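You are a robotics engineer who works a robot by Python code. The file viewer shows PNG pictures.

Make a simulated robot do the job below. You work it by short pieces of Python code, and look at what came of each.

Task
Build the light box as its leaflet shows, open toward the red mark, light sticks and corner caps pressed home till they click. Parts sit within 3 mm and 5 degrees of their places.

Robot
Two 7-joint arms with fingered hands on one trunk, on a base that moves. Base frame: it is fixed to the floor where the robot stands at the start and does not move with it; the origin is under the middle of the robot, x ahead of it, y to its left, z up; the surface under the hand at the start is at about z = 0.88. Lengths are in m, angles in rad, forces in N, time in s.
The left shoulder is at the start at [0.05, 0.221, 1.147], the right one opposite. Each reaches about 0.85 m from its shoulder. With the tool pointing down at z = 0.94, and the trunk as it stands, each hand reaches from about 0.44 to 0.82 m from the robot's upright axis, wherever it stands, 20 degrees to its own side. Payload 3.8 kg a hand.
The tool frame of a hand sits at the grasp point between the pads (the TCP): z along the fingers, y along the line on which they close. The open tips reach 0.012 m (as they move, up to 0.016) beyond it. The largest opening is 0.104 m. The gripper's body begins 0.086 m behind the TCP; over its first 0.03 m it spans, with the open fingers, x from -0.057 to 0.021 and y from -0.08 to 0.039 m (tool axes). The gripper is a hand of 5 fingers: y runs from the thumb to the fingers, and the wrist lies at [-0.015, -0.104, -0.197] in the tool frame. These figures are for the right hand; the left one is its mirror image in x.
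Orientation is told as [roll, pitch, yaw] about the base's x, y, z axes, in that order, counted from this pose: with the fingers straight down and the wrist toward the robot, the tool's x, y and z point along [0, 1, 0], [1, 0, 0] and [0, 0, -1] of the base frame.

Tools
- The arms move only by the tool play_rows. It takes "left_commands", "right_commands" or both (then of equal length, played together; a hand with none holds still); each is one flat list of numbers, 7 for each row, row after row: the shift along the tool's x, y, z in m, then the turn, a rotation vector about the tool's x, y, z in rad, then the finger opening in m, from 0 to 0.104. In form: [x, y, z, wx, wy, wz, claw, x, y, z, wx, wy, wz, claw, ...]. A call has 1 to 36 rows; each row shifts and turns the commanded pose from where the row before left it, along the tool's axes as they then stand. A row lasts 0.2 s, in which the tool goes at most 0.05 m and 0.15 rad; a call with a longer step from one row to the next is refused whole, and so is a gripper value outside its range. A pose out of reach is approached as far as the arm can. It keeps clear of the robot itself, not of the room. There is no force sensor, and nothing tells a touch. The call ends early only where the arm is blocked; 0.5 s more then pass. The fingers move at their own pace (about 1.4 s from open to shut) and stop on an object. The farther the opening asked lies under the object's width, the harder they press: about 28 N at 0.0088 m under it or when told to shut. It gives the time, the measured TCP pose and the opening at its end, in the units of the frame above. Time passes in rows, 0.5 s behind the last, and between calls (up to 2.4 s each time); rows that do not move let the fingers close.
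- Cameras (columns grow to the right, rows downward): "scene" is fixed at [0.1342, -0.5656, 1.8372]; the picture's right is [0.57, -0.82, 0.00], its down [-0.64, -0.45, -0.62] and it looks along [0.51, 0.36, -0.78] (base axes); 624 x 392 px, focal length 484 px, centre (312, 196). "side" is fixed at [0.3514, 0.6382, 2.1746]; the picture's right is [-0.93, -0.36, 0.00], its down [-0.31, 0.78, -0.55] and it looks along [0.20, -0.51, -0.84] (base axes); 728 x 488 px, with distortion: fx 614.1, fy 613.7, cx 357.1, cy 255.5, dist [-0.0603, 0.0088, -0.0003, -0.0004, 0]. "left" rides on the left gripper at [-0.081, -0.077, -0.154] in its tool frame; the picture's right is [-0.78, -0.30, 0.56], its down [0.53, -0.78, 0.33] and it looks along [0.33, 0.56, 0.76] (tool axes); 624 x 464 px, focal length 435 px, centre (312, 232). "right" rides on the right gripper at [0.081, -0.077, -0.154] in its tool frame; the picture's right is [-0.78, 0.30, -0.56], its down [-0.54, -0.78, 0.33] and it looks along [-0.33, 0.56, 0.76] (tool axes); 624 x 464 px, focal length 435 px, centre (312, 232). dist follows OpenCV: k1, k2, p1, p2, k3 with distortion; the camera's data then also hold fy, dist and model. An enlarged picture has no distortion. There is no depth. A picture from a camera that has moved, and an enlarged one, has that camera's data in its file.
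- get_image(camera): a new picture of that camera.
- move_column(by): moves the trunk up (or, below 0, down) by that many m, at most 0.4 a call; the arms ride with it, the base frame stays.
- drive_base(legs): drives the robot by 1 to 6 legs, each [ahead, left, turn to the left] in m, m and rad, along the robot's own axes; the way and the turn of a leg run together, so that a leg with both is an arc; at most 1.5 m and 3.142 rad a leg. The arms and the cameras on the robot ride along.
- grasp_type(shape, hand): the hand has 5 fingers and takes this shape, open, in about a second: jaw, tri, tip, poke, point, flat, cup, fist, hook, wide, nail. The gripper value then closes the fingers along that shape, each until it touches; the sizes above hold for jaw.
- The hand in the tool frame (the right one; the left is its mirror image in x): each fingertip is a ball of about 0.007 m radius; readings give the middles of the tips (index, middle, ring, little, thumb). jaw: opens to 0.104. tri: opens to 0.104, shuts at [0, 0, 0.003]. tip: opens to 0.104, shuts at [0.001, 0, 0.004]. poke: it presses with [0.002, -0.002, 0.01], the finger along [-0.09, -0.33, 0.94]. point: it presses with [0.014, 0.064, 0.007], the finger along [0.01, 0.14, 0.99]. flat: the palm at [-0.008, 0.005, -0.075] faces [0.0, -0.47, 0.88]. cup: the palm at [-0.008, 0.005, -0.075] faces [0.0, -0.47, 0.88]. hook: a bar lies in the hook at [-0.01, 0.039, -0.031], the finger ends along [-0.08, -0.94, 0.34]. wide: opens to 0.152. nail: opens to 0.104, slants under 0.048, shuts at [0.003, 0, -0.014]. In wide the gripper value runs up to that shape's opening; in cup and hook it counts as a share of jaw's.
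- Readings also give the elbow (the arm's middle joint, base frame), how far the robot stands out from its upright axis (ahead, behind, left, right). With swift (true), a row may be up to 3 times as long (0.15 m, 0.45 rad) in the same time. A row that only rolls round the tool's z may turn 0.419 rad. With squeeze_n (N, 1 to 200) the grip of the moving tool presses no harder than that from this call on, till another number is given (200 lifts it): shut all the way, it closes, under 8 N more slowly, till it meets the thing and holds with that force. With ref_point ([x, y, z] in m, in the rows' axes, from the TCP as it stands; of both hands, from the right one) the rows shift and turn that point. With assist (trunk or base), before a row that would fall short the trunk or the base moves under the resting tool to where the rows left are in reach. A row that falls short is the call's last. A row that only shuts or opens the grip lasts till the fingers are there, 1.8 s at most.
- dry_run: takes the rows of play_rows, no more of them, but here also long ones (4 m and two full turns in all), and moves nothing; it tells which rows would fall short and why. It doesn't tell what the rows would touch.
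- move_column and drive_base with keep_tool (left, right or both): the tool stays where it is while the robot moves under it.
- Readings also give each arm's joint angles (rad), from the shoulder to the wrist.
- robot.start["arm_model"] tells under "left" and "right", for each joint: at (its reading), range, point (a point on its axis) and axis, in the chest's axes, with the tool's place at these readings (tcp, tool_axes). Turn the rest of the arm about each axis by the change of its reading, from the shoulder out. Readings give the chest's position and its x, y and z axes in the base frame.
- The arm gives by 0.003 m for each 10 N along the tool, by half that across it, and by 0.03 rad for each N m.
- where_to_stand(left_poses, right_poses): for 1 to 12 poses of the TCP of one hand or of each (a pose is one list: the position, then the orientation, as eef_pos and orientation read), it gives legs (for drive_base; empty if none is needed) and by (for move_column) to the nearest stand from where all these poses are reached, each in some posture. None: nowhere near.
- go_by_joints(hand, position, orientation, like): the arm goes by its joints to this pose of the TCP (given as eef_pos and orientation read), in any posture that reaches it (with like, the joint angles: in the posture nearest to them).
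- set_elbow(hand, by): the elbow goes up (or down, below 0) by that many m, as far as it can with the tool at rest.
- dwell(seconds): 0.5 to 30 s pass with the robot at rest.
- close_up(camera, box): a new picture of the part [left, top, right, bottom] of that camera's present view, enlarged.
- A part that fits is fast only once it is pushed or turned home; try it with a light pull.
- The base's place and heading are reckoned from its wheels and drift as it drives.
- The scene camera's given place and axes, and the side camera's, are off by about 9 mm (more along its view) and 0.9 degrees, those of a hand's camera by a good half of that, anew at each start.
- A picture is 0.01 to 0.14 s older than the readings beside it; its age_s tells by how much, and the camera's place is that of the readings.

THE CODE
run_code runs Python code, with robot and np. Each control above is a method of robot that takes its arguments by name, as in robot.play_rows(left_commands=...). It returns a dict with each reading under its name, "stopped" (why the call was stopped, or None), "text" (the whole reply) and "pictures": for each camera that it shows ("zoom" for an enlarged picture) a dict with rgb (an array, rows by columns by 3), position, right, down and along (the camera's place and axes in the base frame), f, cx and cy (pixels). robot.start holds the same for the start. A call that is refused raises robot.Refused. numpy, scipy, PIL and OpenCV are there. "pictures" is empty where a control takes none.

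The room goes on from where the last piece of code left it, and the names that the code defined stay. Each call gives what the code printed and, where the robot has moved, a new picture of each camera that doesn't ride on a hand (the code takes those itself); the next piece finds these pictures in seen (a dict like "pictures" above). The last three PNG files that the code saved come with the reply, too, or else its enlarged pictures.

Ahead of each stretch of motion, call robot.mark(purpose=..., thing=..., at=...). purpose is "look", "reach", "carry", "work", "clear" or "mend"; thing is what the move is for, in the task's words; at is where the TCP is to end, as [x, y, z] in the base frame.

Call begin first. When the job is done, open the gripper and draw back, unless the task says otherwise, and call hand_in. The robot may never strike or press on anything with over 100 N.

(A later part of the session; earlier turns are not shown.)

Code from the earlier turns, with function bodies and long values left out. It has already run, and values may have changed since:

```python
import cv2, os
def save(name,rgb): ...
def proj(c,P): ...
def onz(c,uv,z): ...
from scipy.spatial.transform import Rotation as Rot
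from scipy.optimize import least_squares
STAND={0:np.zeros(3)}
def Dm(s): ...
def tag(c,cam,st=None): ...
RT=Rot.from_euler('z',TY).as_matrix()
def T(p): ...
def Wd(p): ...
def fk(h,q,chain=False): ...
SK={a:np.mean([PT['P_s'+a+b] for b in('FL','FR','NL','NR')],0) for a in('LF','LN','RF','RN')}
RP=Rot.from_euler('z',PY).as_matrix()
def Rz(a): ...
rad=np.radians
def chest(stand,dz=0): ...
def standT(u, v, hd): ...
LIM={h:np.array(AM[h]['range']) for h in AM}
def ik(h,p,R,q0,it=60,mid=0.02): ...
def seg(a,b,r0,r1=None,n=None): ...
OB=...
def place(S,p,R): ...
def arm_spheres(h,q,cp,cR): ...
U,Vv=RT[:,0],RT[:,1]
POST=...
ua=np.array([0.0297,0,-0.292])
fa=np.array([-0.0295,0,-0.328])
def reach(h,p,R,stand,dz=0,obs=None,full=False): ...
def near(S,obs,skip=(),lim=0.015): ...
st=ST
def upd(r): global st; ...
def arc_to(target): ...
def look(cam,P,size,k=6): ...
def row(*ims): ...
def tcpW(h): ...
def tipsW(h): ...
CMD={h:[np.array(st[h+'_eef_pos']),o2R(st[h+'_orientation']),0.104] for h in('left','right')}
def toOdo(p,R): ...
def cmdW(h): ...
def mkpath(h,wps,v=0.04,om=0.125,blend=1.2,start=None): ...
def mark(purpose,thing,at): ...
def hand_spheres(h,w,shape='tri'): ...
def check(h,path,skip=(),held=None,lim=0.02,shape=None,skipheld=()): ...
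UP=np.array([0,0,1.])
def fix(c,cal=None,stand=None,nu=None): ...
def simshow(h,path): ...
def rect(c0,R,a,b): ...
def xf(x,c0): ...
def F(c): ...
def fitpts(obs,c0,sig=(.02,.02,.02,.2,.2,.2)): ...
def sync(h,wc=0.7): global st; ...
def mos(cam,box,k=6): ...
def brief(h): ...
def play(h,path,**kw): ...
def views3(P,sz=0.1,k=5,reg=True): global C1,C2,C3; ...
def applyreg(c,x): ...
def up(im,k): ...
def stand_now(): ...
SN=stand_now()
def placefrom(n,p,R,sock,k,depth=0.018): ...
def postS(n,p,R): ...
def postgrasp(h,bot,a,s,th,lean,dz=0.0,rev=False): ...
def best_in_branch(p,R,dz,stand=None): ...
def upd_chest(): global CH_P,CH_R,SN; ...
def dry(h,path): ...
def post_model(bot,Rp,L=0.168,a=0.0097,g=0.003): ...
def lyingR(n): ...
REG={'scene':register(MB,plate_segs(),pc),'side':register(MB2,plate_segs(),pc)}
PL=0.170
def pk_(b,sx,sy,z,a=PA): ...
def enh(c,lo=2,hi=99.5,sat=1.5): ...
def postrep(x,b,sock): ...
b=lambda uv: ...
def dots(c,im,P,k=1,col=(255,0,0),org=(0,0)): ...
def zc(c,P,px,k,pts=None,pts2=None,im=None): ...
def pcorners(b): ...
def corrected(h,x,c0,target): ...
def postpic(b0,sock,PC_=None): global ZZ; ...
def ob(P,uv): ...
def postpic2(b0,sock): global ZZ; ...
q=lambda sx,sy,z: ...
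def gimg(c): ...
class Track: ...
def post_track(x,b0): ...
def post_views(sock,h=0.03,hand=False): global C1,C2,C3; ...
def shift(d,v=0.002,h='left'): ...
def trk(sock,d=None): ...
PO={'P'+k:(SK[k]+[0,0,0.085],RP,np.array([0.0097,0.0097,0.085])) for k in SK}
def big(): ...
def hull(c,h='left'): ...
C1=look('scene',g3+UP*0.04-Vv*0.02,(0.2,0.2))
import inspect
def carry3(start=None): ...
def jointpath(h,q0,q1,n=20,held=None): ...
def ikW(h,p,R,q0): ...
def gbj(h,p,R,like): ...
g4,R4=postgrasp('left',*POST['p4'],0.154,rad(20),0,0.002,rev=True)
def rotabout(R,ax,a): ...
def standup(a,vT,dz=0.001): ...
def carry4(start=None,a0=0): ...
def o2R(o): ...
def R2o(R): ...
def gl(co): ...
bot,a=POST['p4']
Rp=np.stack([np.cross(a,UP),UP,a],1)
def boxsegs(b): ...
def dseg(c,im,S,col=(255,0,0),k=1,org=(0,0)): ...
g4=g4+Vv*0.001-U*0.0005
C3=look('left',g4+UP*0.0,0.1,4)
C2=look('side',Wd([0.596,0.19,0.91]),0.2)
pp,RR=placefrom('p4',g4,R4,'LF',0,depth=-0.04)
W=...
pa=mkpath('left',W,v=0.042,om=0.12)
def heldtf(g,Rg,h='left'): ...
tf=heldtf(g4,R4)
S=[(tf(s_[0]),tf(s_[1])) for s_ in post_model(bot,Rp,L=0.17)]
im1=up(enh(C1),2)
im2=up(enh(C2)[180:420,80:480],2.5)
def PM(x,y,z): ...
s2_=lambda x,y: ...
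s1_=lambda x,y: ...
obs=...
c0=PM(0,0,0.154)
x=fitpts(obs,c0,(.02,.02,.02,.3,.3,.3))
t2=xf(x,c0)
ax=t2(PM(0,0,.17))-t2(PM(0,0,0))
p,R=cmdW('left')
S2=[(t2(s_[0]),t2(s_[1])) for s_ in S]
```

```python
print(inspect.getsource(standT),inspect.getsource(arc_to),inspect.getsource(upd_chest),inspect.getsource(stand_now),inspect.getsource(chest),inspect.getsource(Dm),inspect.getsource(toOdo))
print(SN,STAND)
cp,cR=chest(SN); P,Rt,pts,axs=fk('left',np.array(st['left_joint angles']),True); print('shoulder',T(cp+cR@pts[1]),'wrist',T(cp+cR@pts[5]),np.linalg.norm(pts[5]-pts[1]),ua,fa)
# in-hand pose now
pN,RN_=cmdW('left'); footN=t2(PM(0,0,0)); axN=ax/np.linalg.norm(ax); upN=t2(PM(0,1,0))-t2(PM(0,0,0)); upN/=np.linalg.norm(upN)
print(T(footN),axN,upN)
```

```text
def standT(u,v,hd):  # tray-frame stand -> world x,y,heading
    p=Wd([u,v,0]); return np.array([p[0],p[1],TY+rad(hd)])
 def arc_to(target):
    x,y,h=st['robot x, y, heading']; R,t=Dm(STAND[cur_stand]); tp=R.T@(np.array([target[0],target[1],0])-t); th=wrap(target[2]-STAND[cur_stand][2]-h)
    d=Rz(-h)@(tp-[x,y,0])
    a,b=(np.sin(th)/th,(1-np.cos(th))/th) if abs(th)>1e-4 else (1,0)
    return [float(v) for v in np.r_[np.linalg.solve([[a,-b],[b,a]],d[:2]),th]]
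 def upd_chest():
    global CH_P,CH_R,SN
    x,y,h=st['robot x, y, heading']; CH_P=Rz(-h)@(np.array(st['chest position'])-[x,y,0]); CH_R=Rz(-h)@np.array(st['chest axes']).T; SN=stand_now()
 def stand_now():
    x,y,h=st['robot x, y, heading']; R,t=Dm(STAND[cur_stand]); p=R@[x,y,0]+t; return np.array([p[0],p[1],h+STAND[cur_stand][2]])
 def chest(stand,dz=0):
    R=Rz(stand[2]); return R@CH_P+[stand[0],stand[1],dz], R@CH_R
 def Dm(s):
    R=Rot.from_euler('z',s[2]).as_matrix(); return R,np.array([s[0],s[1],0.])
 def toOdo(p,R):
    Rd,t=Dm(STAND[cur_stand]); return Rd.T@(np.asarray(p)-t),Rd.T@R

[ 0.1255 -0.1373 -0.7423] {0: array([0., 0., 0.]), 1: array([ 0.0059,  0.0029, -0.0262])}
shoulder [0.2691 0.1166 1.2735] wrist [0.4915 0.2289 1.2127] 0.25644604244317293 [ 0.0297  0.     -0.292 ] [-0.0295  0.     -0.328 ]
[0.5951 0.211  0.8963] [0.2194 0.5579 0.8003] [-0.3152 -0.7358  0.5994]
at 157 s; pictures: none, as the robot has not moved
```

```python
def postpose(footp,axis,face):
    """hand pose for the held post with its foot centre, axis and former top face given"""
    face=face-axis*(face@axis); face/=np.linalg.norm(face)
    A=np.stack([axN,upN,np.cross(axN,upN)],1); B=np.stack([axis,face,np.cross(axis,face)],1); M=B@np.linalg.inv(A)
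    M=Rot.from_matrix(M).as_matrix(); return footp+M@(pN-footN),M@RN_
def elevpose(e,uf,vf,yaw=0,dz=0):
    Rw=Rz(rad(yaw)); e=rad(e); axis=Rw@(Vv*np.cos(e)+UP*np.sin(e)); face=Rw@(-Vv*np.sin(e)+UP*np.cos(e))
    return postpose(Wd([uf,vf,0.8905+0.0097*np.cos(e)+dz]),axis,face)
poses={'e70':elevpose(70,0.60,0.235),'e88':elevpose(88,0.615,0.25),'up':elevpose(90,0.64,0.27,-35,0.16),'LF':postpose(SK['LF']-UP*0.015,UP,-RP[:,0])}
for s_,th,ln in((0.09,10,10),(0.10,15,10)):
    g,Rg=postgrasp('left',*POST['p2'],s_,rad(th),rad(ln),0.001); poses[f'g{s_}']=(g,Rg); poses[f'LN{s_}']=placefrom('p2',g,Rg,'LN',-1,0.015)
    print(s_,near(place(hand_spheres('left',0.035,'tri'),g,Rg),OB,lim=0.03),near(place(hand_spheres('left',0.035,'tri'),*poses[f'LN{s_}']),{**OB,'PLF':PO['PLF']},lim=0.03))
g,Rg=postgrasp('left',*POST['p2'],0.09,rad(15),0,0.001,rev=True); poses['gr']=(g,Rg); poses['LNr']=placefrom('p2',g,Rg,'LN',0,0.015)
print('rev',near(place(hand_spheres('left',0.035,'tri'),g,Rg),OB,lim=0.03),near(place(hand_spheres('left',0.035,'tri'),*poses['LNr']),{**OB,'PLF':PO['PLF']},lim=0.03))
print(list(poses))
for db in(0,0.06,0.09,0.12,0.15,0.2):
  for dl in (0,0.06):
    s_=SN+np.r_[(Rz(SN[2])@[-db,dl,0])[:2],0]
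    print(db,dl,[round(float(reach('left',*P_,s_,0,big())[0]),2) for P_ in poses.values()])
```

```text
0.09 {'tray': 5.5, 'p2': 6.6, 'table': 12.0, 'w1': 14.6} {}
0.1 {'tray': 5.0, 'p2': 6.6, 'table': 11.5, 'w1': 13.9, 'railF': 20.5} {}
rev {'p2': 7.4, 'tray': 7.9, 'table': 14.4, 'railF': 26.8} {}
['e70', 'e88', 'up', 'LF', 'g0.09', 'LN0.09', 'g0.1', 'LN0.1', 'gr', 'LNr']
0 0 [-1.0, 0.08, -1.0, 0.32, 0.43, 0.35, 0.4, 0.27, -1.0, 0.23]
0 0.06 [-1.0, 0.06, -1.0, 0.36, 0.43, 0.34, 0.4, 0.27, 0.58, 0.34]
0.06 0 [0.17, 0.28, 0.01, 0.55, 0.43, 0.4, 0.4, 0.41, -1.0, 0.37]
0.06 0.06 [0.1, 0.26, -1.0, 0.59, 0.43, 0.4, 0.4, 0.41, -1.0, 0.48]
0.09 0 [0.27, 0.39, 0.1, 0.67, 0.43, 0.4, -1.0, 0.41, -1.0, 0.46]
0.09 0.06 [0.2, 0.35, 0.02, 0.71, 0.43, 0.4, 0.4, 0.41, -1.0, 0.56]
0.12 0 [0.37, 0.49, 0.2, 0.8, -1.0, 0.4, -1.0, 0.41, -1.0, 0.55]
0.12 0.06 [0.31, 0.4, 0.12, 0.84, 0.43, 0.4, -1.0, 0.41, -1.0, 0.65]
0.15 0 [0.48, 0.49, 0.3, 0.94, -1.0, 0.4, -1.0, 0.41, -1.0, 0.65]
0.15 0.06 [0.41, 0.4, 0.23, 0.98, -1.0, 0.4, -1.0, 0.41, -1.0, 0.74]
0.2 0 [0.48, 0.5, 0.48, 1.03, -1.0, 0.4, -1.0, 0.41, -1.0, 0.83]
0.2 0.06 [0.42, 0.42, 0.41, 0.9, -1.0, 0.4, -1.0, 0.41, -1.0, 0.84]
at 157 s; pictures: none, as the robot has not moved
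```

```python
def simq2(h,path,q,stand,dz=0,lim=0.04):
    cp,cR=chest(stand,dz); q=np.array(q,float); out=[]
    for p,R,w in path:
        q,e=ik(h,cR.T@(p-cp),cR.T@R,q,it=8,mid=0); Sw,Sc=arm_spheres(h,q,cp,cR); out.append((q,e,near(Sw,OB,lim=lim),T(cp+cR@fk(h,q,True)[2][3])))
    return out
def rep(h,o):
    m={}
    for i,a_ in enumerate(o):
        for n,d in a_[2].items():
            if d<m.get(n,(999,))[0]: m[n]=(d,i)
    Q=np.array([a_[0] for a_ in o]); print('err',round(max(a_[1] for a_ in o),4),m,'end',Q[-1].round(2),'marg',np.minimum(Q-LIM[h][:,0],LIM[h][:,1]-Q).min(0).round(2),'maxstep',np.abs(np.diff(Q,axis=0)).max().round(2),'elbow',o[-1][3].round(2))
def moved(db,dl,dt=0): return SN+np.r_[(Rz(SN[2])@[-db,dl,0])[:2],dt]
def keep(h,q,s1,n=10):
    for t in np.linspace(0,1,n): q=simq2(h,[(*cmdW(h),0)],q,SN+(s1-SN)*t)[0][0]
    return q
Sh=np.vstack([seg(footN+axN*0.008,footN+axN*0.16,0.0125),seg(footN+axN*0.168,footN+axN*0.184,0.004)]); Sh=np.c_[(Sh[:,:3]-pN)@RN_,Sh[:,3]]
pp,RR=postpose(SK['LF']+UP*0.04,UP,-RP[:,0])
WA=[(*elevpose(62,0.598,0.225),None,0.02),(*elevpose(72,0.605,0.238),None,0.02),(*elevpose(82,0.615,0.245),None,0.02),(*elevpose(89,0.622,0.247),None,0.02)]
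WB=[(*elevpose(90,0.635,0.25,-8,0.045),None),(*elevpose(90,0.69,0.26,-25,0.17),None),(*elevpose(90,0.735,0.12,-50,0.185),None),(pp+UP*0.10,RR,None),(pp,RR,None,0.03)]
pA=mkpath('left',WA,om=0.12); pB=mkpath('left',WB,start=(*WA[-1][:2],0.009),v=0.042,om=0.12)
check('left',pA,held=Sh,lim=0.025); check('left',pB,held=Sh,lim=0.025)
for db,dl in((0.07,0),(0.09,0),(0.09,0.04),(0.11,0.04)):
    s1_=moved(db,dl); q=keep('left',st['left_joint angles'],s1_); print(db,dl,q.round(2)); o=simq2('left',pA,q,s1_); rep('left',o); o=simq2('left',pB,o[-1][0],s1_); rep('left',o)
```

```text
8 rows; near: {'held-tray': (-5.3, 6), 'held-table': (1.3, 6), 'held-holder': (5.5, 0), 'held-s1': (10.1, 0), 'held-s2': (10.9, 0), 'w1': (19.2, 7)}
19 rows; near: {'w1': (21.2, 0), 'held-tray': (-1.7, 0), 'held-table': (4.8, 0), 'held-p2': (24.7, 1)}
0.07 0 [ 1.6   1.92 -1.79  2.31  0.65 -1.25  0.81]
err 0.0 {} end [ 1.5   1.32 -1.84  2.16  0.35 -1.93  0.84] marg [1.37 0.65 0.73 0.2  2.21 0.07 2.15] maxstep 0.13 elbow [0.39 0.36 1.26]
err 0.0 {} end [ 1.56  0.98 -1.71  1.98  0.28 -0.95  0.22] marg [1.15 1.   0.73 0.23 2.27 0.08 2.18] maxstep 0.15 elbow [0.46 0.28 1.26]
0.09 0 [ 1.61  1.84 -1.78  2.25  0.67 -1.26  0.82]
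err 0.0 {} end [ 1.52  1.27 -1.84  2.09  0.37 -1.91  0.83] marg [1.36 0.73 0.72 0.26 2.2  0.09 2.15] maxstep 0.13 elbow [0.39 0.36 1.26]
err 0.0 {} end [ 1.58  0.93 -1.72  1.89  0.3  -0.91  0.21] marg [1.13 1.06 0.72 0.31 2.27 0.1  2.19] maxstep 0.15 elbow [0.45 0.28 1.26]
0.09 0.04 [ 1.61  1.78 -1.8   2.33  0.64 -1.36  0.93]
err 0.001 {} end [ 1.54  1.16 -1.87  2.1   0.42 -2.01  0.9 ] marg [1.36 0.79 0.7  0.19 2.22 0.   2.07] maxstep 0.13 elbow [0.42 0.37 1.26]
err 0.0 {} end [ 1.62  0.82 -1.77  1.87  0.3  -0.99  0.27] marg [1.08 1.15 0.7  0.28 2.28 0.   2.12] maxstep 0.15 elbow [0.47 0.29 1.27]
0.11 0.04 [ 1.62  1.71 -1.8   2.26  0.66 -1.36  0.93]
err 0.0 {} end [ 1.56  1.11 -1.87  2.03  0.44 -1.98  0.88] marg [1.35 0.86 0.69 0.25 2.21 0.03 2.07] maxstep 0.13 elbow [0.41 0.37 1.26]
err 0.0 {} end [ 1.62  0.78 -1.77  1.79  0.32 -0.94  0.26] marg [1.07 1.18 0.69 0.35 2.28 0.03 2.13] maxstep 0.15 elbow [0.46 0.28 1.27]
at 157 s; pictures: none, as the robot has not moved
```

```python
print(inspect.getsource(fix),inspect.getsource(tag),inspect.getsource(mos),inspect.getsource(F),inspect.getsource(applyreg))
Hb=mos('left',[0,0,624,464],2); pb_,Rb_=tcpW('left')
mark('carry','third post',SK['LF']+UP*0.135)
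r=upd(robot.drive_base(legs=[[-0.09,0,0]],keep_tool='left')); print(r['text'][:300])
STAND[2]=STAND[1].copy(); cur_stand=2; upd_chest(); sync('left'); brief('left'); print(st['robot x, y, heading'],st['chest position'])
Ha=mos('left',[0,0,624,464],2); save('a.png',row(enh(Hb)[::2,::2],enh(Ha)[::2,::2]))
```

```text
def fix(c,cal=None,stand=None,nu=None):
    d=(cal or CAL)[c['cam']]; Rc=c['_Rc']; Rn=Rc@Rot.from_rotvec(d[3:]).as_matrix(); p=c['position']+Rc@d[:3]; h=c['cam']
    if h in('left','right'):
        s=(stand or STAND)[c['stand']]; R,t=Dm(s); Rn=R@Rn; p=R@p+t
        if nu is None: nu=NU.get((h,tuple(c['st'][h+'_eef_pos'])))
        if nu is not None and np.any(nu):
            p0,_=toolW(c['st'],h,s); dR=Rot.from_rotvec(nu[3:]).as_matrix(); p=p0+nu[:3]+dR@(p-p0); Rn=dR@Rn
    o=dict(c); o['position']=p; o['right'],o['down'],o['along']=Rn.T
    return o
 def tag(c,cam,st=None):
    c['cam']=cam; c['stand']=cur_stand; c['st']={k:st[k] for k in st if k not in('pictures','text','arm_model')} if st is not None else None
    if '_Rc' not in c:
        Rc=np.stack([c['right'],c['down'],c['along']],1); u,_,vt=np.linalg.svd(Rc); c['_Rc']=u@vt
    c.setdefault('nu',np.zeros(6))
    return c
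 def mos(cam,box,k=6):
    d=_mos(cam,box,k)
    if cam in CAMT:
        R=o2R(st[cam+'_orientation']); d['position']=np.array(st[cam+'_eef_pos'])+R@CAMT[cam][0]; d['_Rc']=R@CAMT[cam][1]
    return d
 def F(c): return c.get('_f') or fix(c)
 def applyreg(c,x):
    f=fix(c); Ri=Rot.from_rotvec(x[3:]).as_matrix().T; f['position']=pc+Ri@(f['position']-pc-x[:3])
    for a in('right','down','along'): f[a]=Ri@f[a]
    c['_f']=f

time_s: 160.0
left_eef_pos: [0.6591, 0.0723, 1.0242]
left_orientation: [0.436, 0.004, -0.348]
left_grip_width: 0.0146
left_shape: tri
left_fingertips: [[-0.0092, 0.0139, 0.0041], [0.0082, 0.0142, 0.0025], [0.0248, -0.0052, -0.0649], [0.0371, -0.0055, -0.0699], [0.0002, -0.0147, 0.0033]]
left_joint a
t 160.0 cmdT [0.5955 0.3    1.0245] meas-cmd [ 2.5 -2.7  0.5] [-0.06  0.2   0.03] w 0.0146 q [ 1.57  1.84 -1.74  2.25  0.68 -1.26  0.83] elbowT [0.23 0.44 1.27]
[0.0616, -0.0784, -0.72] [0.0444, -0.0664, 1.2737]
at 160 s; pictures: scene, side, a.png
```

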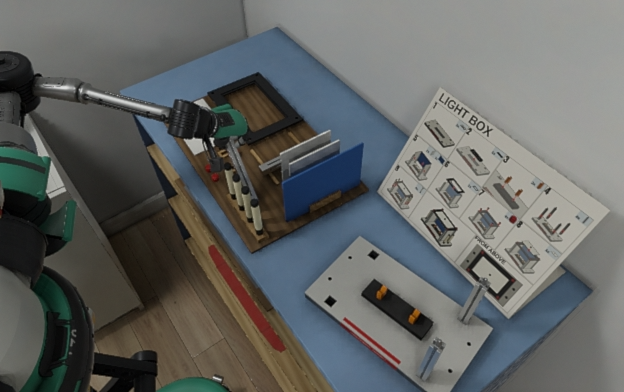

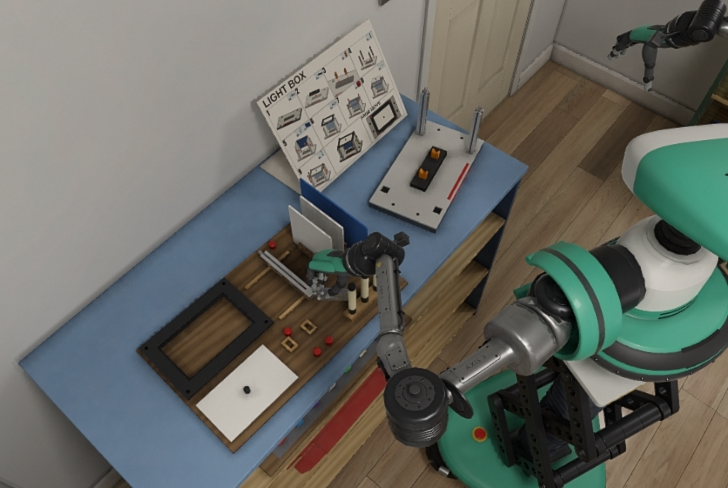

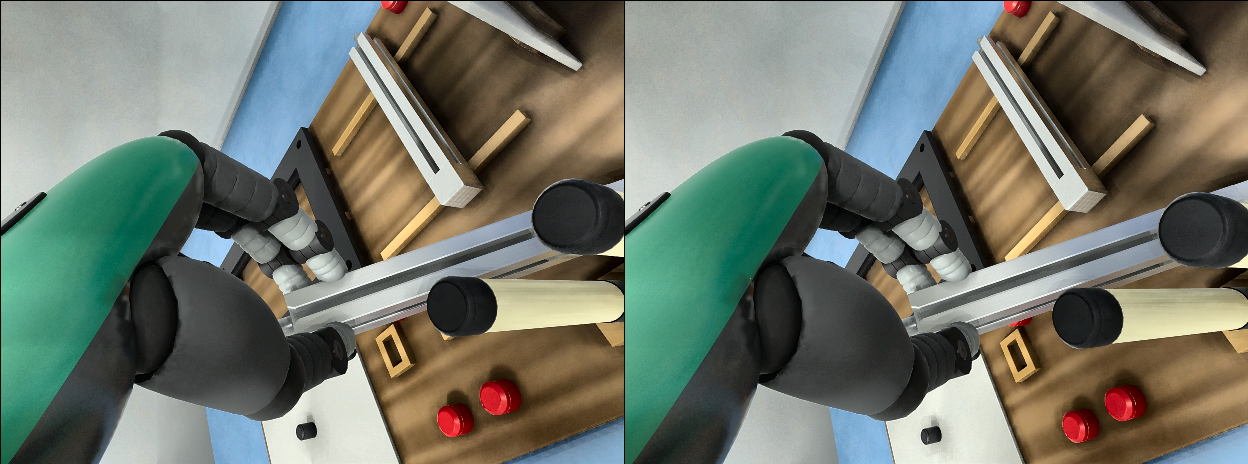

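```python
CMD['left'][0]=CMD['left'][0]+np.array([0.003,-0.0015,0.0003]); 
g1,g2=[cv2.cvtColor(enh(c),cv2.COLOR_RGB2GRAY) for c in(Hb,Ha)]
fb=fix(Hb)
feats=[((393,6),0.907),((432,10),0.899),((337,153),0.899),((524,112),0.899),((468,196),0.915),((358,40),0.918),((579,66),0.895),((300,143),0.907),((396,352),0.9),((455,420),0.905),((498,397),0.905),((306,431),0.915),((455,305),1.025),((575,215),1.025)]
P_=[];Uv=[]
for (x_,y_),z in feats:
    u=np.array([x_*2+0.5,y_*2+0.5]); r_=22 if z<1 else 85
    tp=cv2.getRectSubPix(g1,(2*r_+1,)*2,tuple(u)); w=cv2.getRectSubPix(g2,(2*r_+81,)*2,tuple(u)); m=cv2.matchTemplate(w,tp,cv2.TM_CCOEFF_NORMED); j,i=np.unravel_index(m[1:-1,1:-1].argmax(),(79,79)); j+=1;i+=1
    di=0.5*(m[j,i-1]-m[j,i+1])/(m[j,i-1]-2*m[j,i]+m[j,i+1]); dj=0.5*(m[j-1,i]-m[j+1,i])/(m[j-1,i]-2*m[j,i]+m[j+1,i])
    P_.append(onz(fb,u,z)); Uv.append(u+[i+di-40,j+dj-40])
P_=np.array(P_);Uv=np.array(Uv)
def resf(y):
    tfy=xf(y,pb_); return (proj(fb,tfy(P_))-Uv).ravel()
so=least_squares(resf,np.zeros(6),x_scale=[.001]*3+[.01]*3,loss='soft_l1'); print(so.fun.round(1)); y=so.x
print('true tool move mm',(-y[:3]*1000).round(2),'deg',np.degrees(-y[3:]).round(2)); pa_,Ra_=tcpW('left'); print('reading move',((pa_-pb_)*1000).round(2),np.degrees(Rot.from_matrix(Ra_@Rb_.T).as_rotvec()).round(2))
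```

```text
[-4.2  7.   0.8 -0.8  0.1  0.  -0.  -0.1  0.2 -0.2  0.5  0.   0.3 -0.4 -0.   0.5 -0.   0.3 -0.3 -0.6 -0.3 -0.4 -0.2  0.3 -0.1  0.1  0.1  0.1]
true tool move mm [ 2.27 -2.44  0.04] deg [ 0.11  0.14 -0.18]
reading move [ 2.74 -2.44  0.5 ] [ 0.16  0.18 -0.1 ]
at 160 s; pictures: none, as the robot has not moved
```

```python
WA=[(*elevpose(62,0.601,0.225),None,0.02),(*elevpose(72,0.607,0.238,-3),None,0.02),(*elevpose(82,0.616,0.245,-8),None,0.02),(*elevpose(89,0.622,0.247,-12,0.001),None,0.02)]
pA=mkpath('left',WA,om=0.11); check('left',pA,held=Sh,lim=0.025); simshow('left',pA); play('left',pA)
tfN=heldtf(pN,RN_); S3=[(tfN(s_[0]),tfN(s_[1])) for s_ in S2]
views3(tfN(footN+axN*0.085),0.22,2); save('a.png',row(*[dseg(c,enh(c).copy(),S3) for c in(C1,C2,C3)]))
```

```text
9 rows; near: {'held-tray': (-4.5, 6), 'held-table': (2.0, 6), 'held-holder': (8.8, 0), 'held-s1': (13.4, 0), 'held-s2': (14.0, 0)}
sim: err 0.0 arm near {} end q [ 1.47  1.41 -1.81  2.23  0.23 -1.75  0.72] margins [1.4  0.74 0.75 0.27 2.19 0.25 2.16] elbow end [0.358 0.387 1.255]
t 162.3 cmdT [0.6221 0.244  1.0477] meas-cmd [ 0.1  0.  -0.7] [ 0.15  0.15 -0.08] w 0.0146 q [ 1.44  1.41 -1.78  2.23  0.23 -1.76  0.71] elbowT [0.34 0.39 1.25]
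at 162 s; pictures: scene, side, a.png
```

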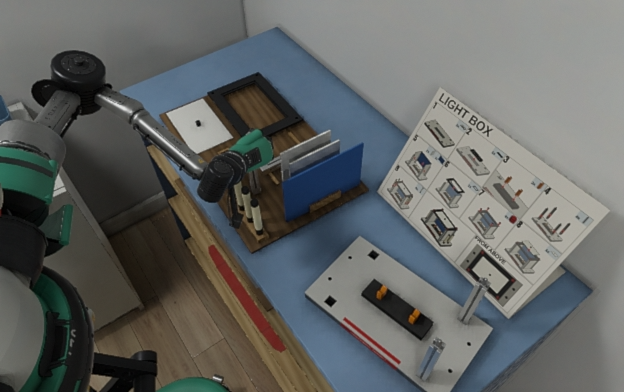

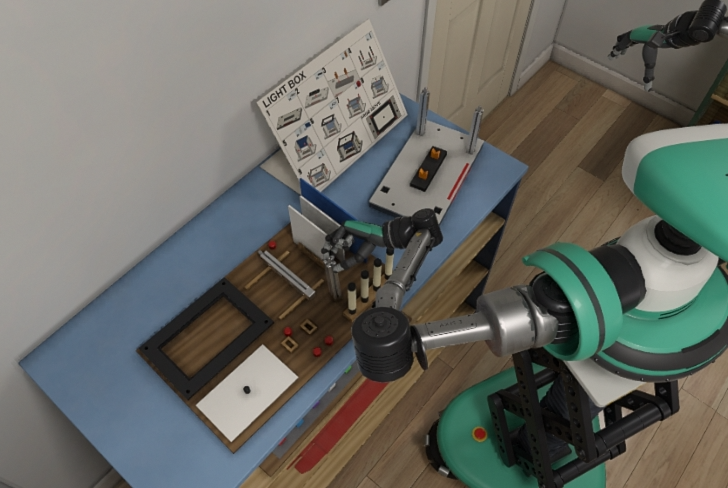

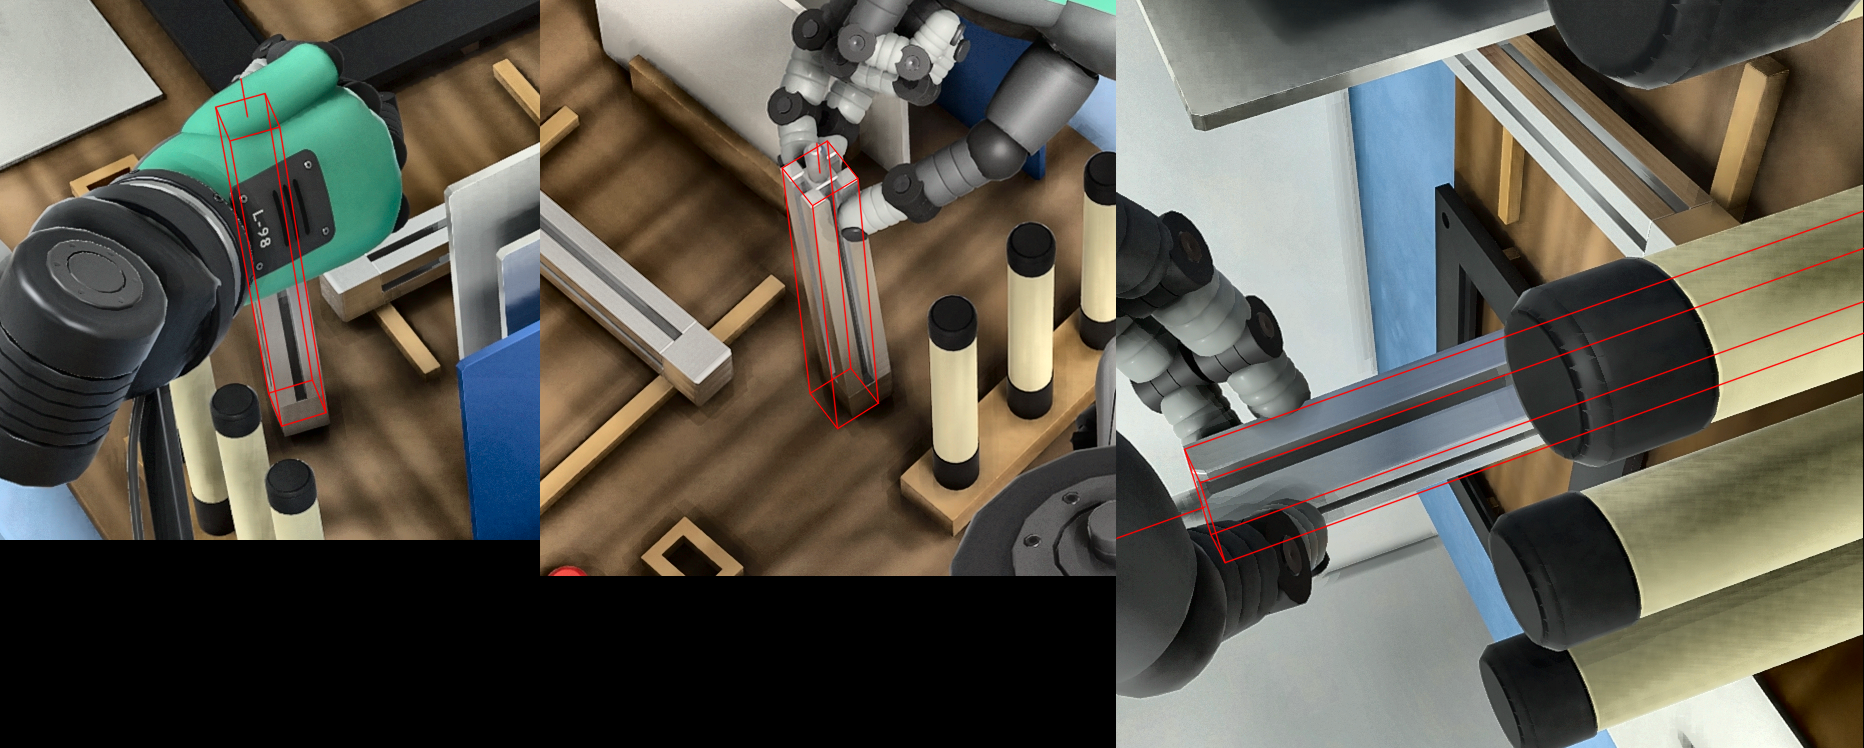

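```python
S_=hand_spheres('left',0.015,'tri'); print('camera spheres',S_[np.linalg.norm(S_[:,:3]-[-0.081,-0.077,-0.154],axis=1)<0.03].round(3))
pp,RR=postpose(SK['LF']+UP*0.03,UP,-RP[:,0])
WB=[(*elevpose(90,0.628,0.249,-14,0.06),None,0.03),(*elevpose(90,0.68,0.26,-25,0.175),None),(*elevpose(90,0.735,0.12,-50,0.185),None),(pp+UP*0.11,RR,None),(pp,RR,None,0.03)]
pB=mkpath('left',WB,v=0.04,om=0.12); check('left',pB,held=Sh,lim=0.035); simshow('left',pB)
o={}
for p,R,w in pB:
    for n,d in near(place(np.array([[-0.081,-0.077,-0.154,0.025]]),p,R),OB,lim=0.04).items(): o[n]=min(o.get(n,99),d)
print(o)
if not o or min(o.values())>5:
    play('left',pB); post_views('LF',0.03); b0=SK['LF']+UP*0.03; postpic2(b0,'LF')
```

```text
camera spheres [[-0.084 -0.083 -0.168  0.025]]
20 rows; near: {'w1': (26.9, 0), 's1': (34.7, 0), 'held-tray': (-1.5, 0), 'held-table': (5.1, 0), 'held-p2': (29.4, 1), 'held-holder': (32.5, 0), 'held-w1': (26.3, 7), 'held-w2': (29.0, 8), 'held-blue': (30.7, 9), 'held-plate': (25.5, 19)}
sim: err 0.0 arm near {} end q [ 1.48  0.93 -1.62  1.89  0.27 -0.93  0.17] margins [1.23 1.03 0.79 0.23 2.28 0.24 2.3 ] elbow end [0.448 0.282 1.244]
{'s4': 30.7}
t 166.8 cmdT [ 0.7408 -0.0791  1.0941] meas-cmd [-0.2 -1.5 -0.5] [0.08 0.2  0.29] w 0.0149 q [ 1.47  0.93 -1.62  1.88  0.27 -0.93  0.17] elbowT [0.43 0.29 1.25]
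at 167 s; pictures: scene, side, a.png
```

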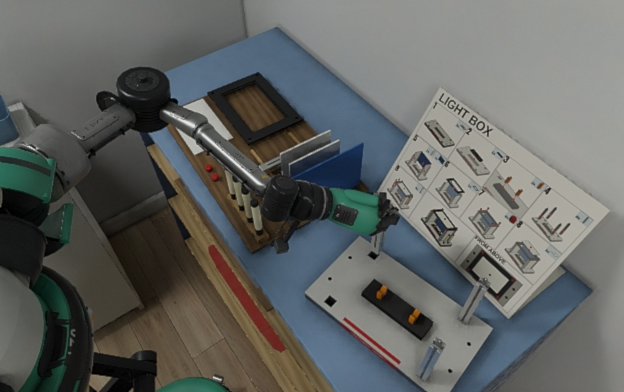

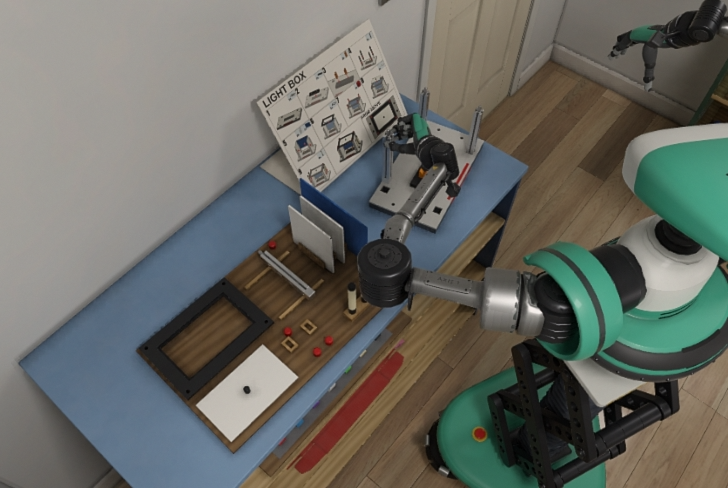

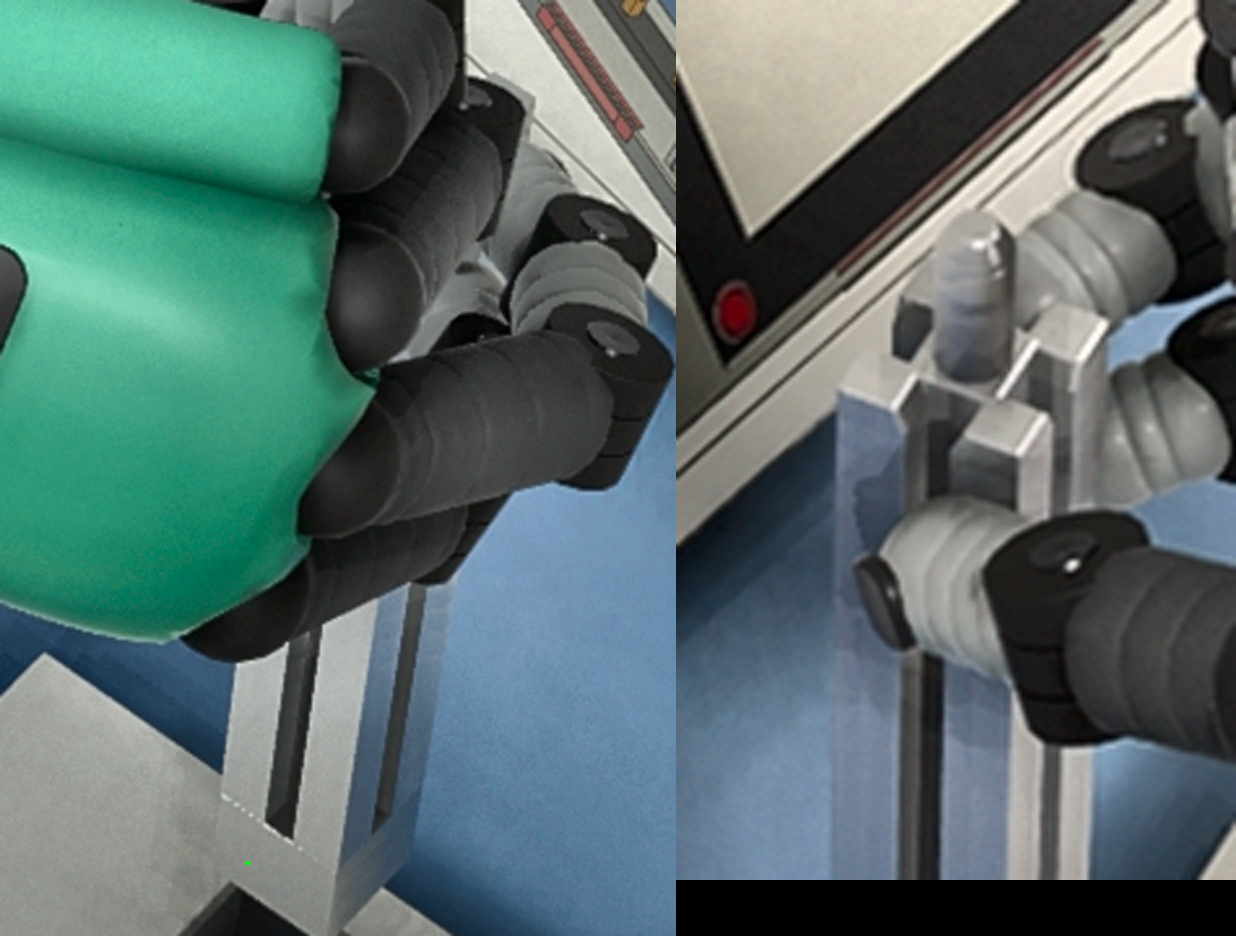

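```python
obsT=[ob(pk_(b0,1,1,PL),(839,387)),ob(pk_(b0,-1,1,PL),(1016,455)),ob(pk_(b0,-1,-1,PL),(1109,320))]
def postpic3(b0,sock,PC_=None):
    global ZZ
    sk=rect(SK[sock],RP,.0101,.0101)
    i1=zc(C1,b0*0.5+SK[sock]*0.5+UP*0.005,(75,85),5,PC_,sk); z1=C1['_z']; i2=zc(C2,b0*0.5+SK[sock]*0.5+UP*0.005,(50,70),6,PC_,sk); z2=C2['_z']; i3=zc(C2,b0+UP*(PL+0.005),(45,56),6,PC_); z3=C2['_z']
    ZZ=[(C1,z1,0),(C2,z2,i1.shape[1]),(C2,z3,i1.shape[1]+i2.shape[1])]; save('a.png',row(i1,i2,i3))
postpic3(b0,'LF',pcorners(b0))
```

```text
at 167 s; pictures: a.png
```

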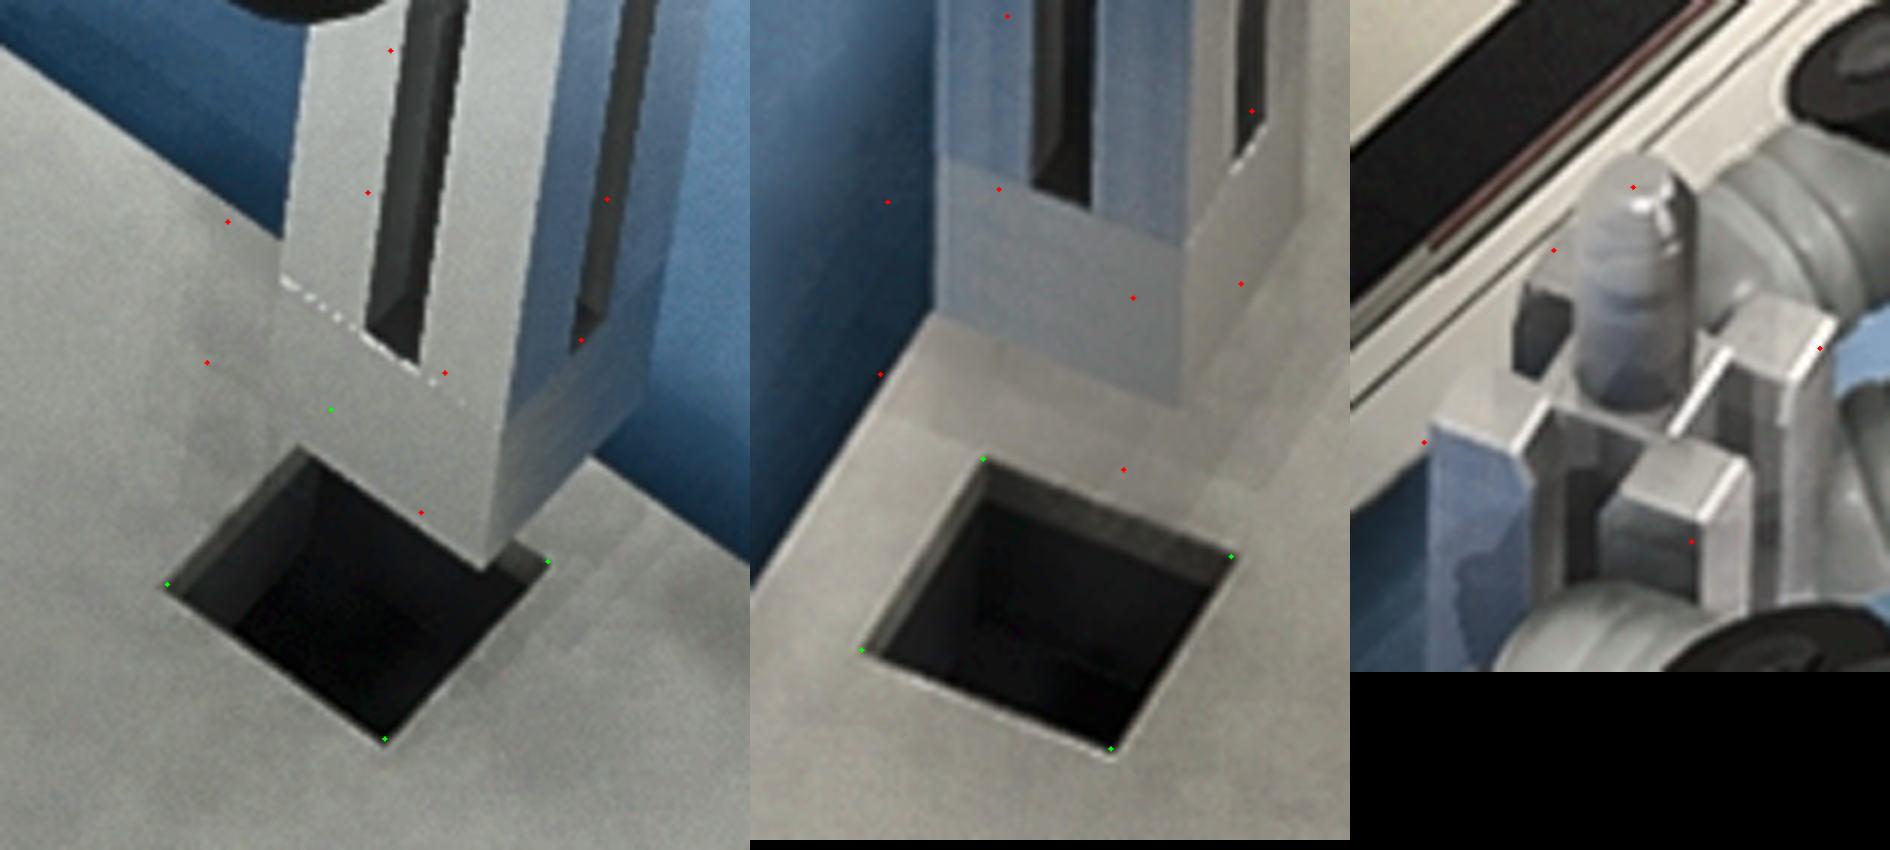

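```python
obs=[ob(pk_(b0,-1,1,.02),(281,279)),ob(pk_(b0,-1,-1,.0015),(483,568)),ob(pk_(b0,-1,-1,.02),(503,425)),ob(pk_(b0,1,-1,.0015),(643,398)),
ob(pk_(b0,1,1,.0015),(935,314)),ob(pk_(b0,-1,1,.0015),(1180,408)),ob(pk_(b0,1,1,.02),(937,150)),ob(pk_(b0,-1,1,.02),(1186,244)),ob(pk_(b0,-1,-1,.0015),(1302,220)),
ob(pk_(b0,1,1,PL),(1427,420)),ob(pk_(b0,-1,1,PL),(1700,521)),ob(pk_(b0,-1,-1,PL),(1839,319))]
x=fitpts(obs,b0); tf=postrep(x,b0,'LF')
p,R=corrected('left',x,b0,SK['LF']+UP*0.005)
pa=mkpath('left',[(p+UP*0.008,R,None,0.012),(p,R,None,0.006)],blend=0.8,om=0.04)
check('left',pa,lim=0.03); simshow('left',pa); play('left',pa)
b0=SK['LF']+UP*0.005; post_views('LF',0.005); postpic3(b0,'LF',pcorners(b0))
```

```text
res [ 0.6 -0.3 -0.3  0.  -0.3  0.4  0.  -0.2  0.5 -0.1 -0.   0.1  0.5 -0.1 -0.2  0.1 -0.5 -0.1  1.2  0.1  0.1 -0.3 -1.3  0.4] sd [0.18 0.17 0.27 0.14 0.1  0.57]
foot [-1.45 -6.56 30.27] tilt/yaw (plate axes, deg) [-1.51  0.56 -0.48] top [  0.23  -2.09 200.2 ]
5 rows; near: {}
sim: err 0.0 arm near {} end q [ 1.43  0.91 -1.64  1.87  0.2  -0.93  0.2 ] margins [1.5  1.31 0.92 0.63 2.6  1.07 2.81] elbow end [0.448 0.278 1.236]
t 168.3 cmdT [ 0.74   -0.0768  1.0689] meas-cmd [-0.1 -1.7  2.3] [0.06 0.27 0.25] w 0.0149 q [ 1.46  0.92 -1.67  1.87  0.22 -0.94  0.21] elbowT [0.43 0.29 1.24]
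at 168 s; pictures: scene, side, a.png
```

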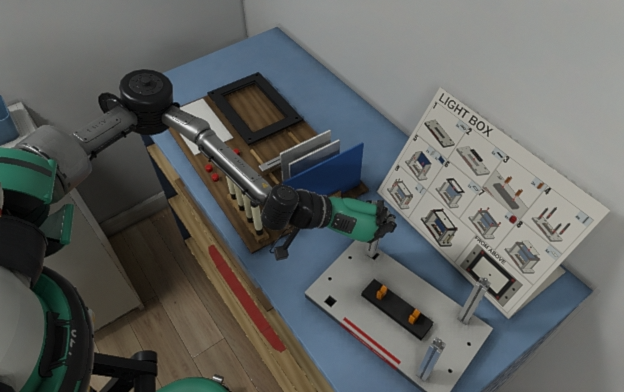

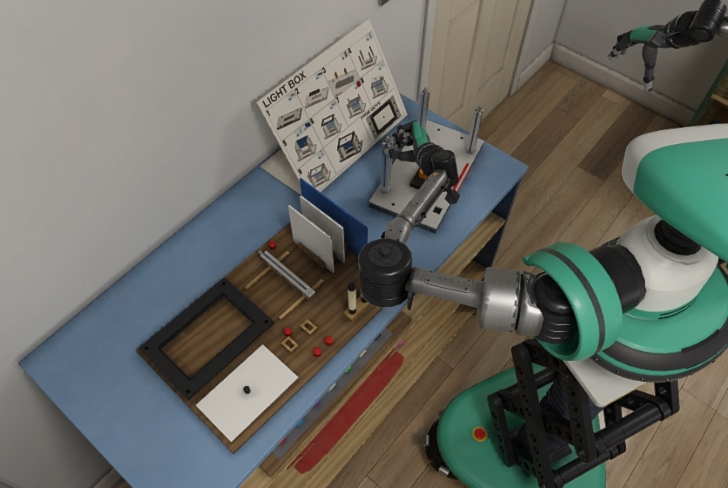

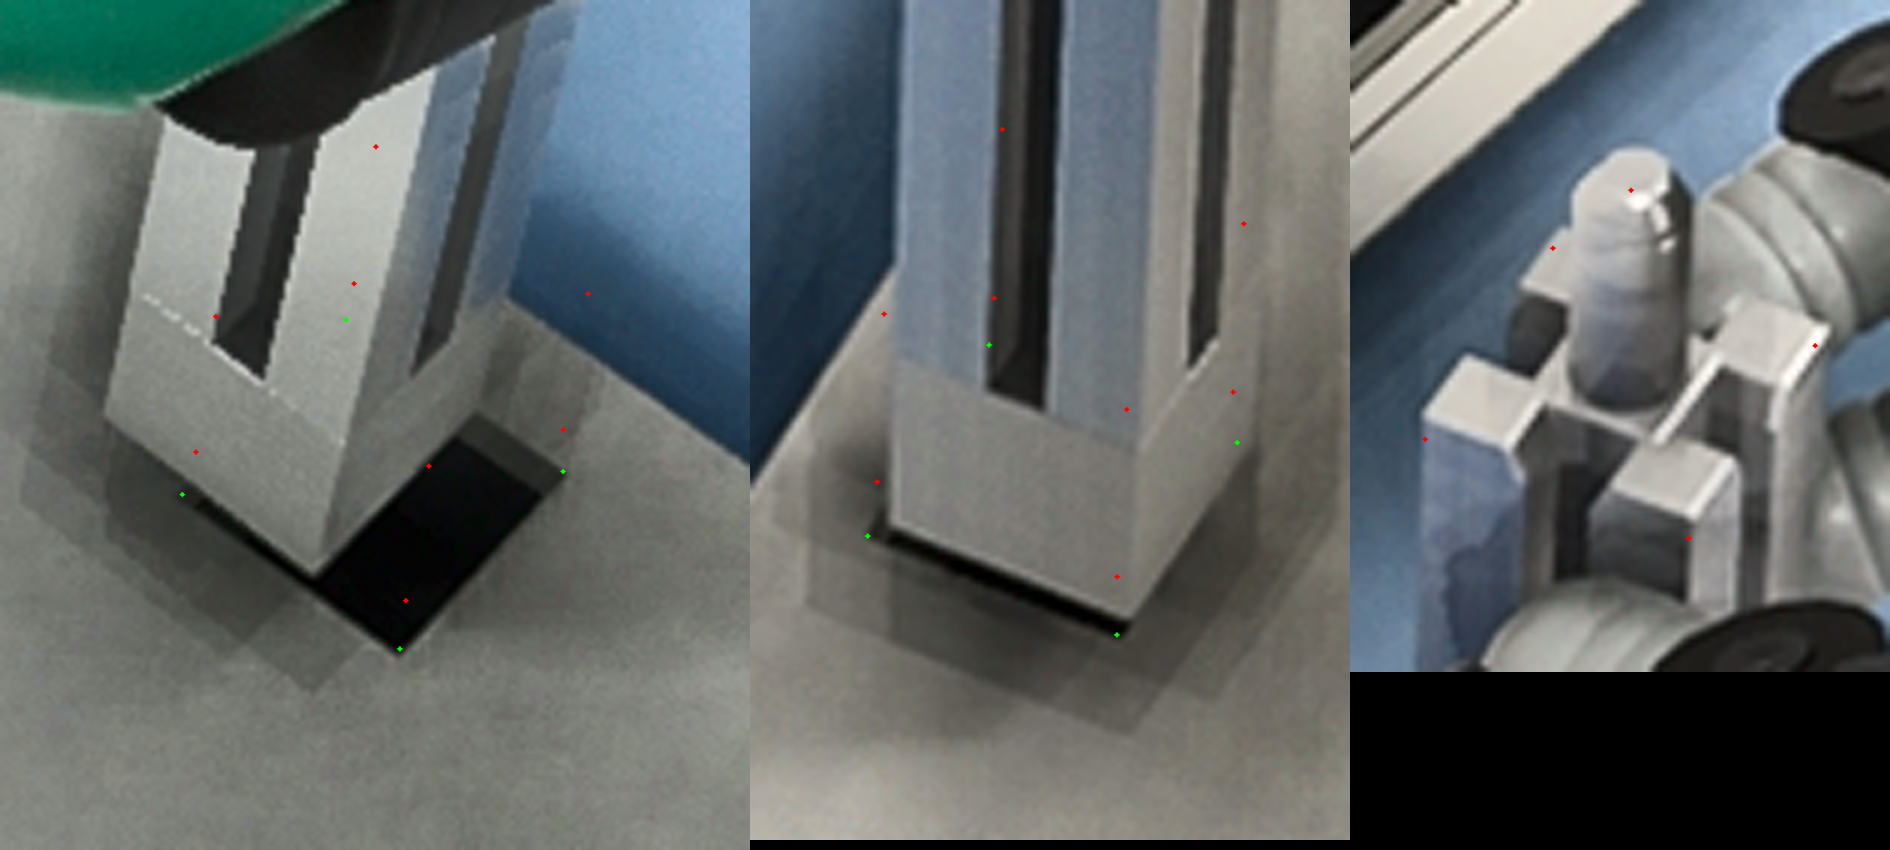

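```python
L=[]
for i in range(3):
    c=look('scene',b0,(0.06,0.06)); applyreg(c,REG['scene']); L.append(zc(c,b0+UP*0.003,(60,60),4,pcorners(b0),rect(SK['LF'],RP,.0101,.0101))); print(c.get('age_s'))
r=robot.get_image(camera='left'); print(r['text'][:500])
save('a.png',row(*L))
```

```text
None
None
None
taken
at 168 s; pictures: a.png
```

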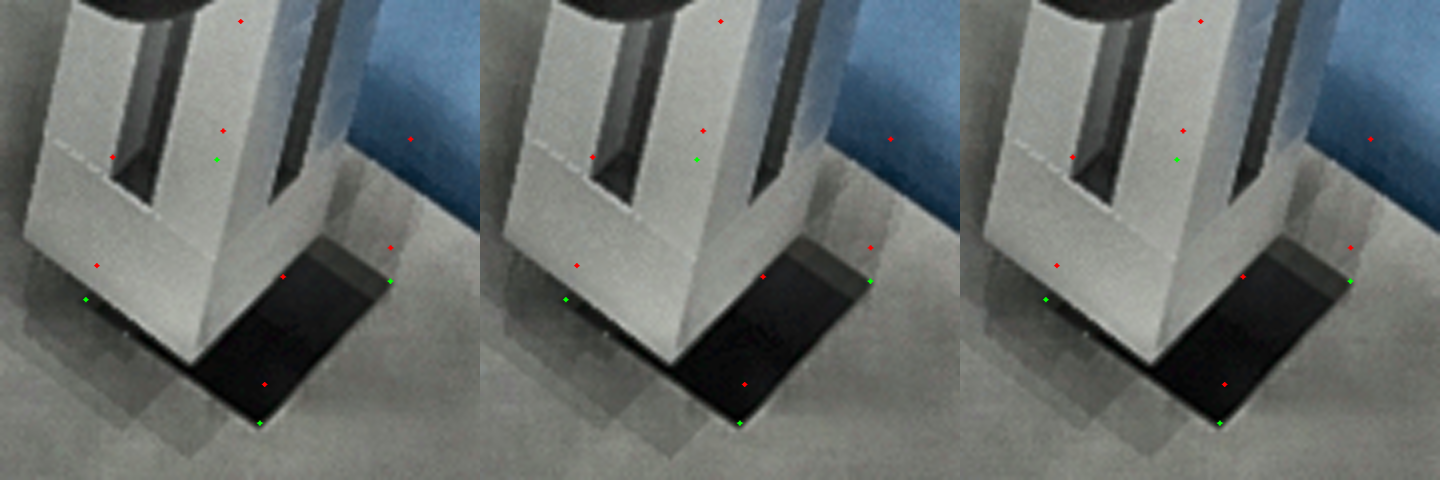

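```python
obs=[ob(pk_(b0,-1,1,.0015),(106,412)),ob(pk_(b0,-1,-1,.0015),(315,572)),ob(pk_(b0,-1,-1,.02),(347,443)),ob(pk_(b0,-1,1,.02),(134,286)),ob(pk_(b0,1,-1,.0015),(481,406)),
ob(pk_(b0,1,1,.0015),(889,524)),ob(pk_(b0,-1,1,.0015),(1130,620)),ob(pk_(b0,1,1,.02),(895,356)),ob(pk_(b0,-1,1,.02),(1138,449)),
ob(pk_(b0,1,1,PL),(1422,410)),ob(pk_(b0,-1,1,PL),(1690,513)),ob(pk_(b0,-1,-1,PL),(1830,325))]
x=fitpts(obs,b0); tf=postrep(x,b0,'LF')
def post_track2(x,b0): return Track(x,b0,[(C1,pk_(b0,-1,0,.023),20),(C1,pk_(b0,0,-1,.023),18),(C2,pk_(b0,0,1,.023),18),(C2,pk_(b0,0,0,PL+0.003),30)])
TR=post_track2(x,b0)
for i in range(3):
    upd(robot.dwell(seconds=0.6)); x,tf,e=trk('LF'); print(st['time_s'],st['left_grip_width'],np.array(st['left_fingertips'])[[0,1,4]].round(4).tolist())
postpic3(b0,'LF',tf(pcorners(b0)))
```

```text
res [ 0.5  0.7 -0.2 -0.  -0.4 -0.2  0.5 -0.3 -1.   0.2  0.  -0.  -0.3 -0.1  0.1 -0.6 -0.3 -0.1  1.2  0.3  0.1 -0.4 -1.3  0.3] sd [0.19 0.16 0.3  0.15 0.1  0.58]
foot [-3.76  5.57  7.31] tilt/yaw (plate axes, deg) [ 1.91  1.19 -1.15] top [ -0.3   -0.11 177.18]
match [0.98, 0.96, 0.99, 0.96] res [-0.1  0.3  0.  -0.2 -0.1 -0.1 -0.  -0. ]
foot [-3.31  5.48  7.47] tilt/yaw (plate axes, deg) [ 1.92  1.21 -1.66] top [  0.18  -0.28 177.33]
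168.9 0.0149 [[-0.0092, 0.0139, 0.0041], [0.0082, 0.0142, 0.0025], [0.0003, -0.0147, 0.0032]]
match [0.99, 0.97, 0.99, 0.95] res [-0.3  0.2  0.2 -0.1 -0.1 -0.1 -0.  -0. ]
foot [-3.34  5.39  7.44] tilt/yaw (plate axes, deg) [ 1.92  1.2  -1.96] top [  0.12  -0.35 177.31]
169.5 0.0149 [[-0.0092, 0.0139, 0.0041], [0.0082, 0.0142, 0.0025], [0.0003, -0.0147, 0.0032]]
match [0.98, 0.97, 0.99, 0.96] res [-0.3  0.2  0.2 -0.1 -0.1 -0.1 -0.  -0. ]
foot [-3.34  5.41  7.45] tilt/yaw (plate axes, deg) [ 1.91  1.2  -1.97] top [  0.11  -0.31 177.31]
170.1 0.0149 [[-0.0092, 0.0139, 0.0041], [0.0082, 0.0142, 0.0025], [0.0003, -0.0147, 0.0032]]
at 170 s; pictures: scene, side, a.png
```

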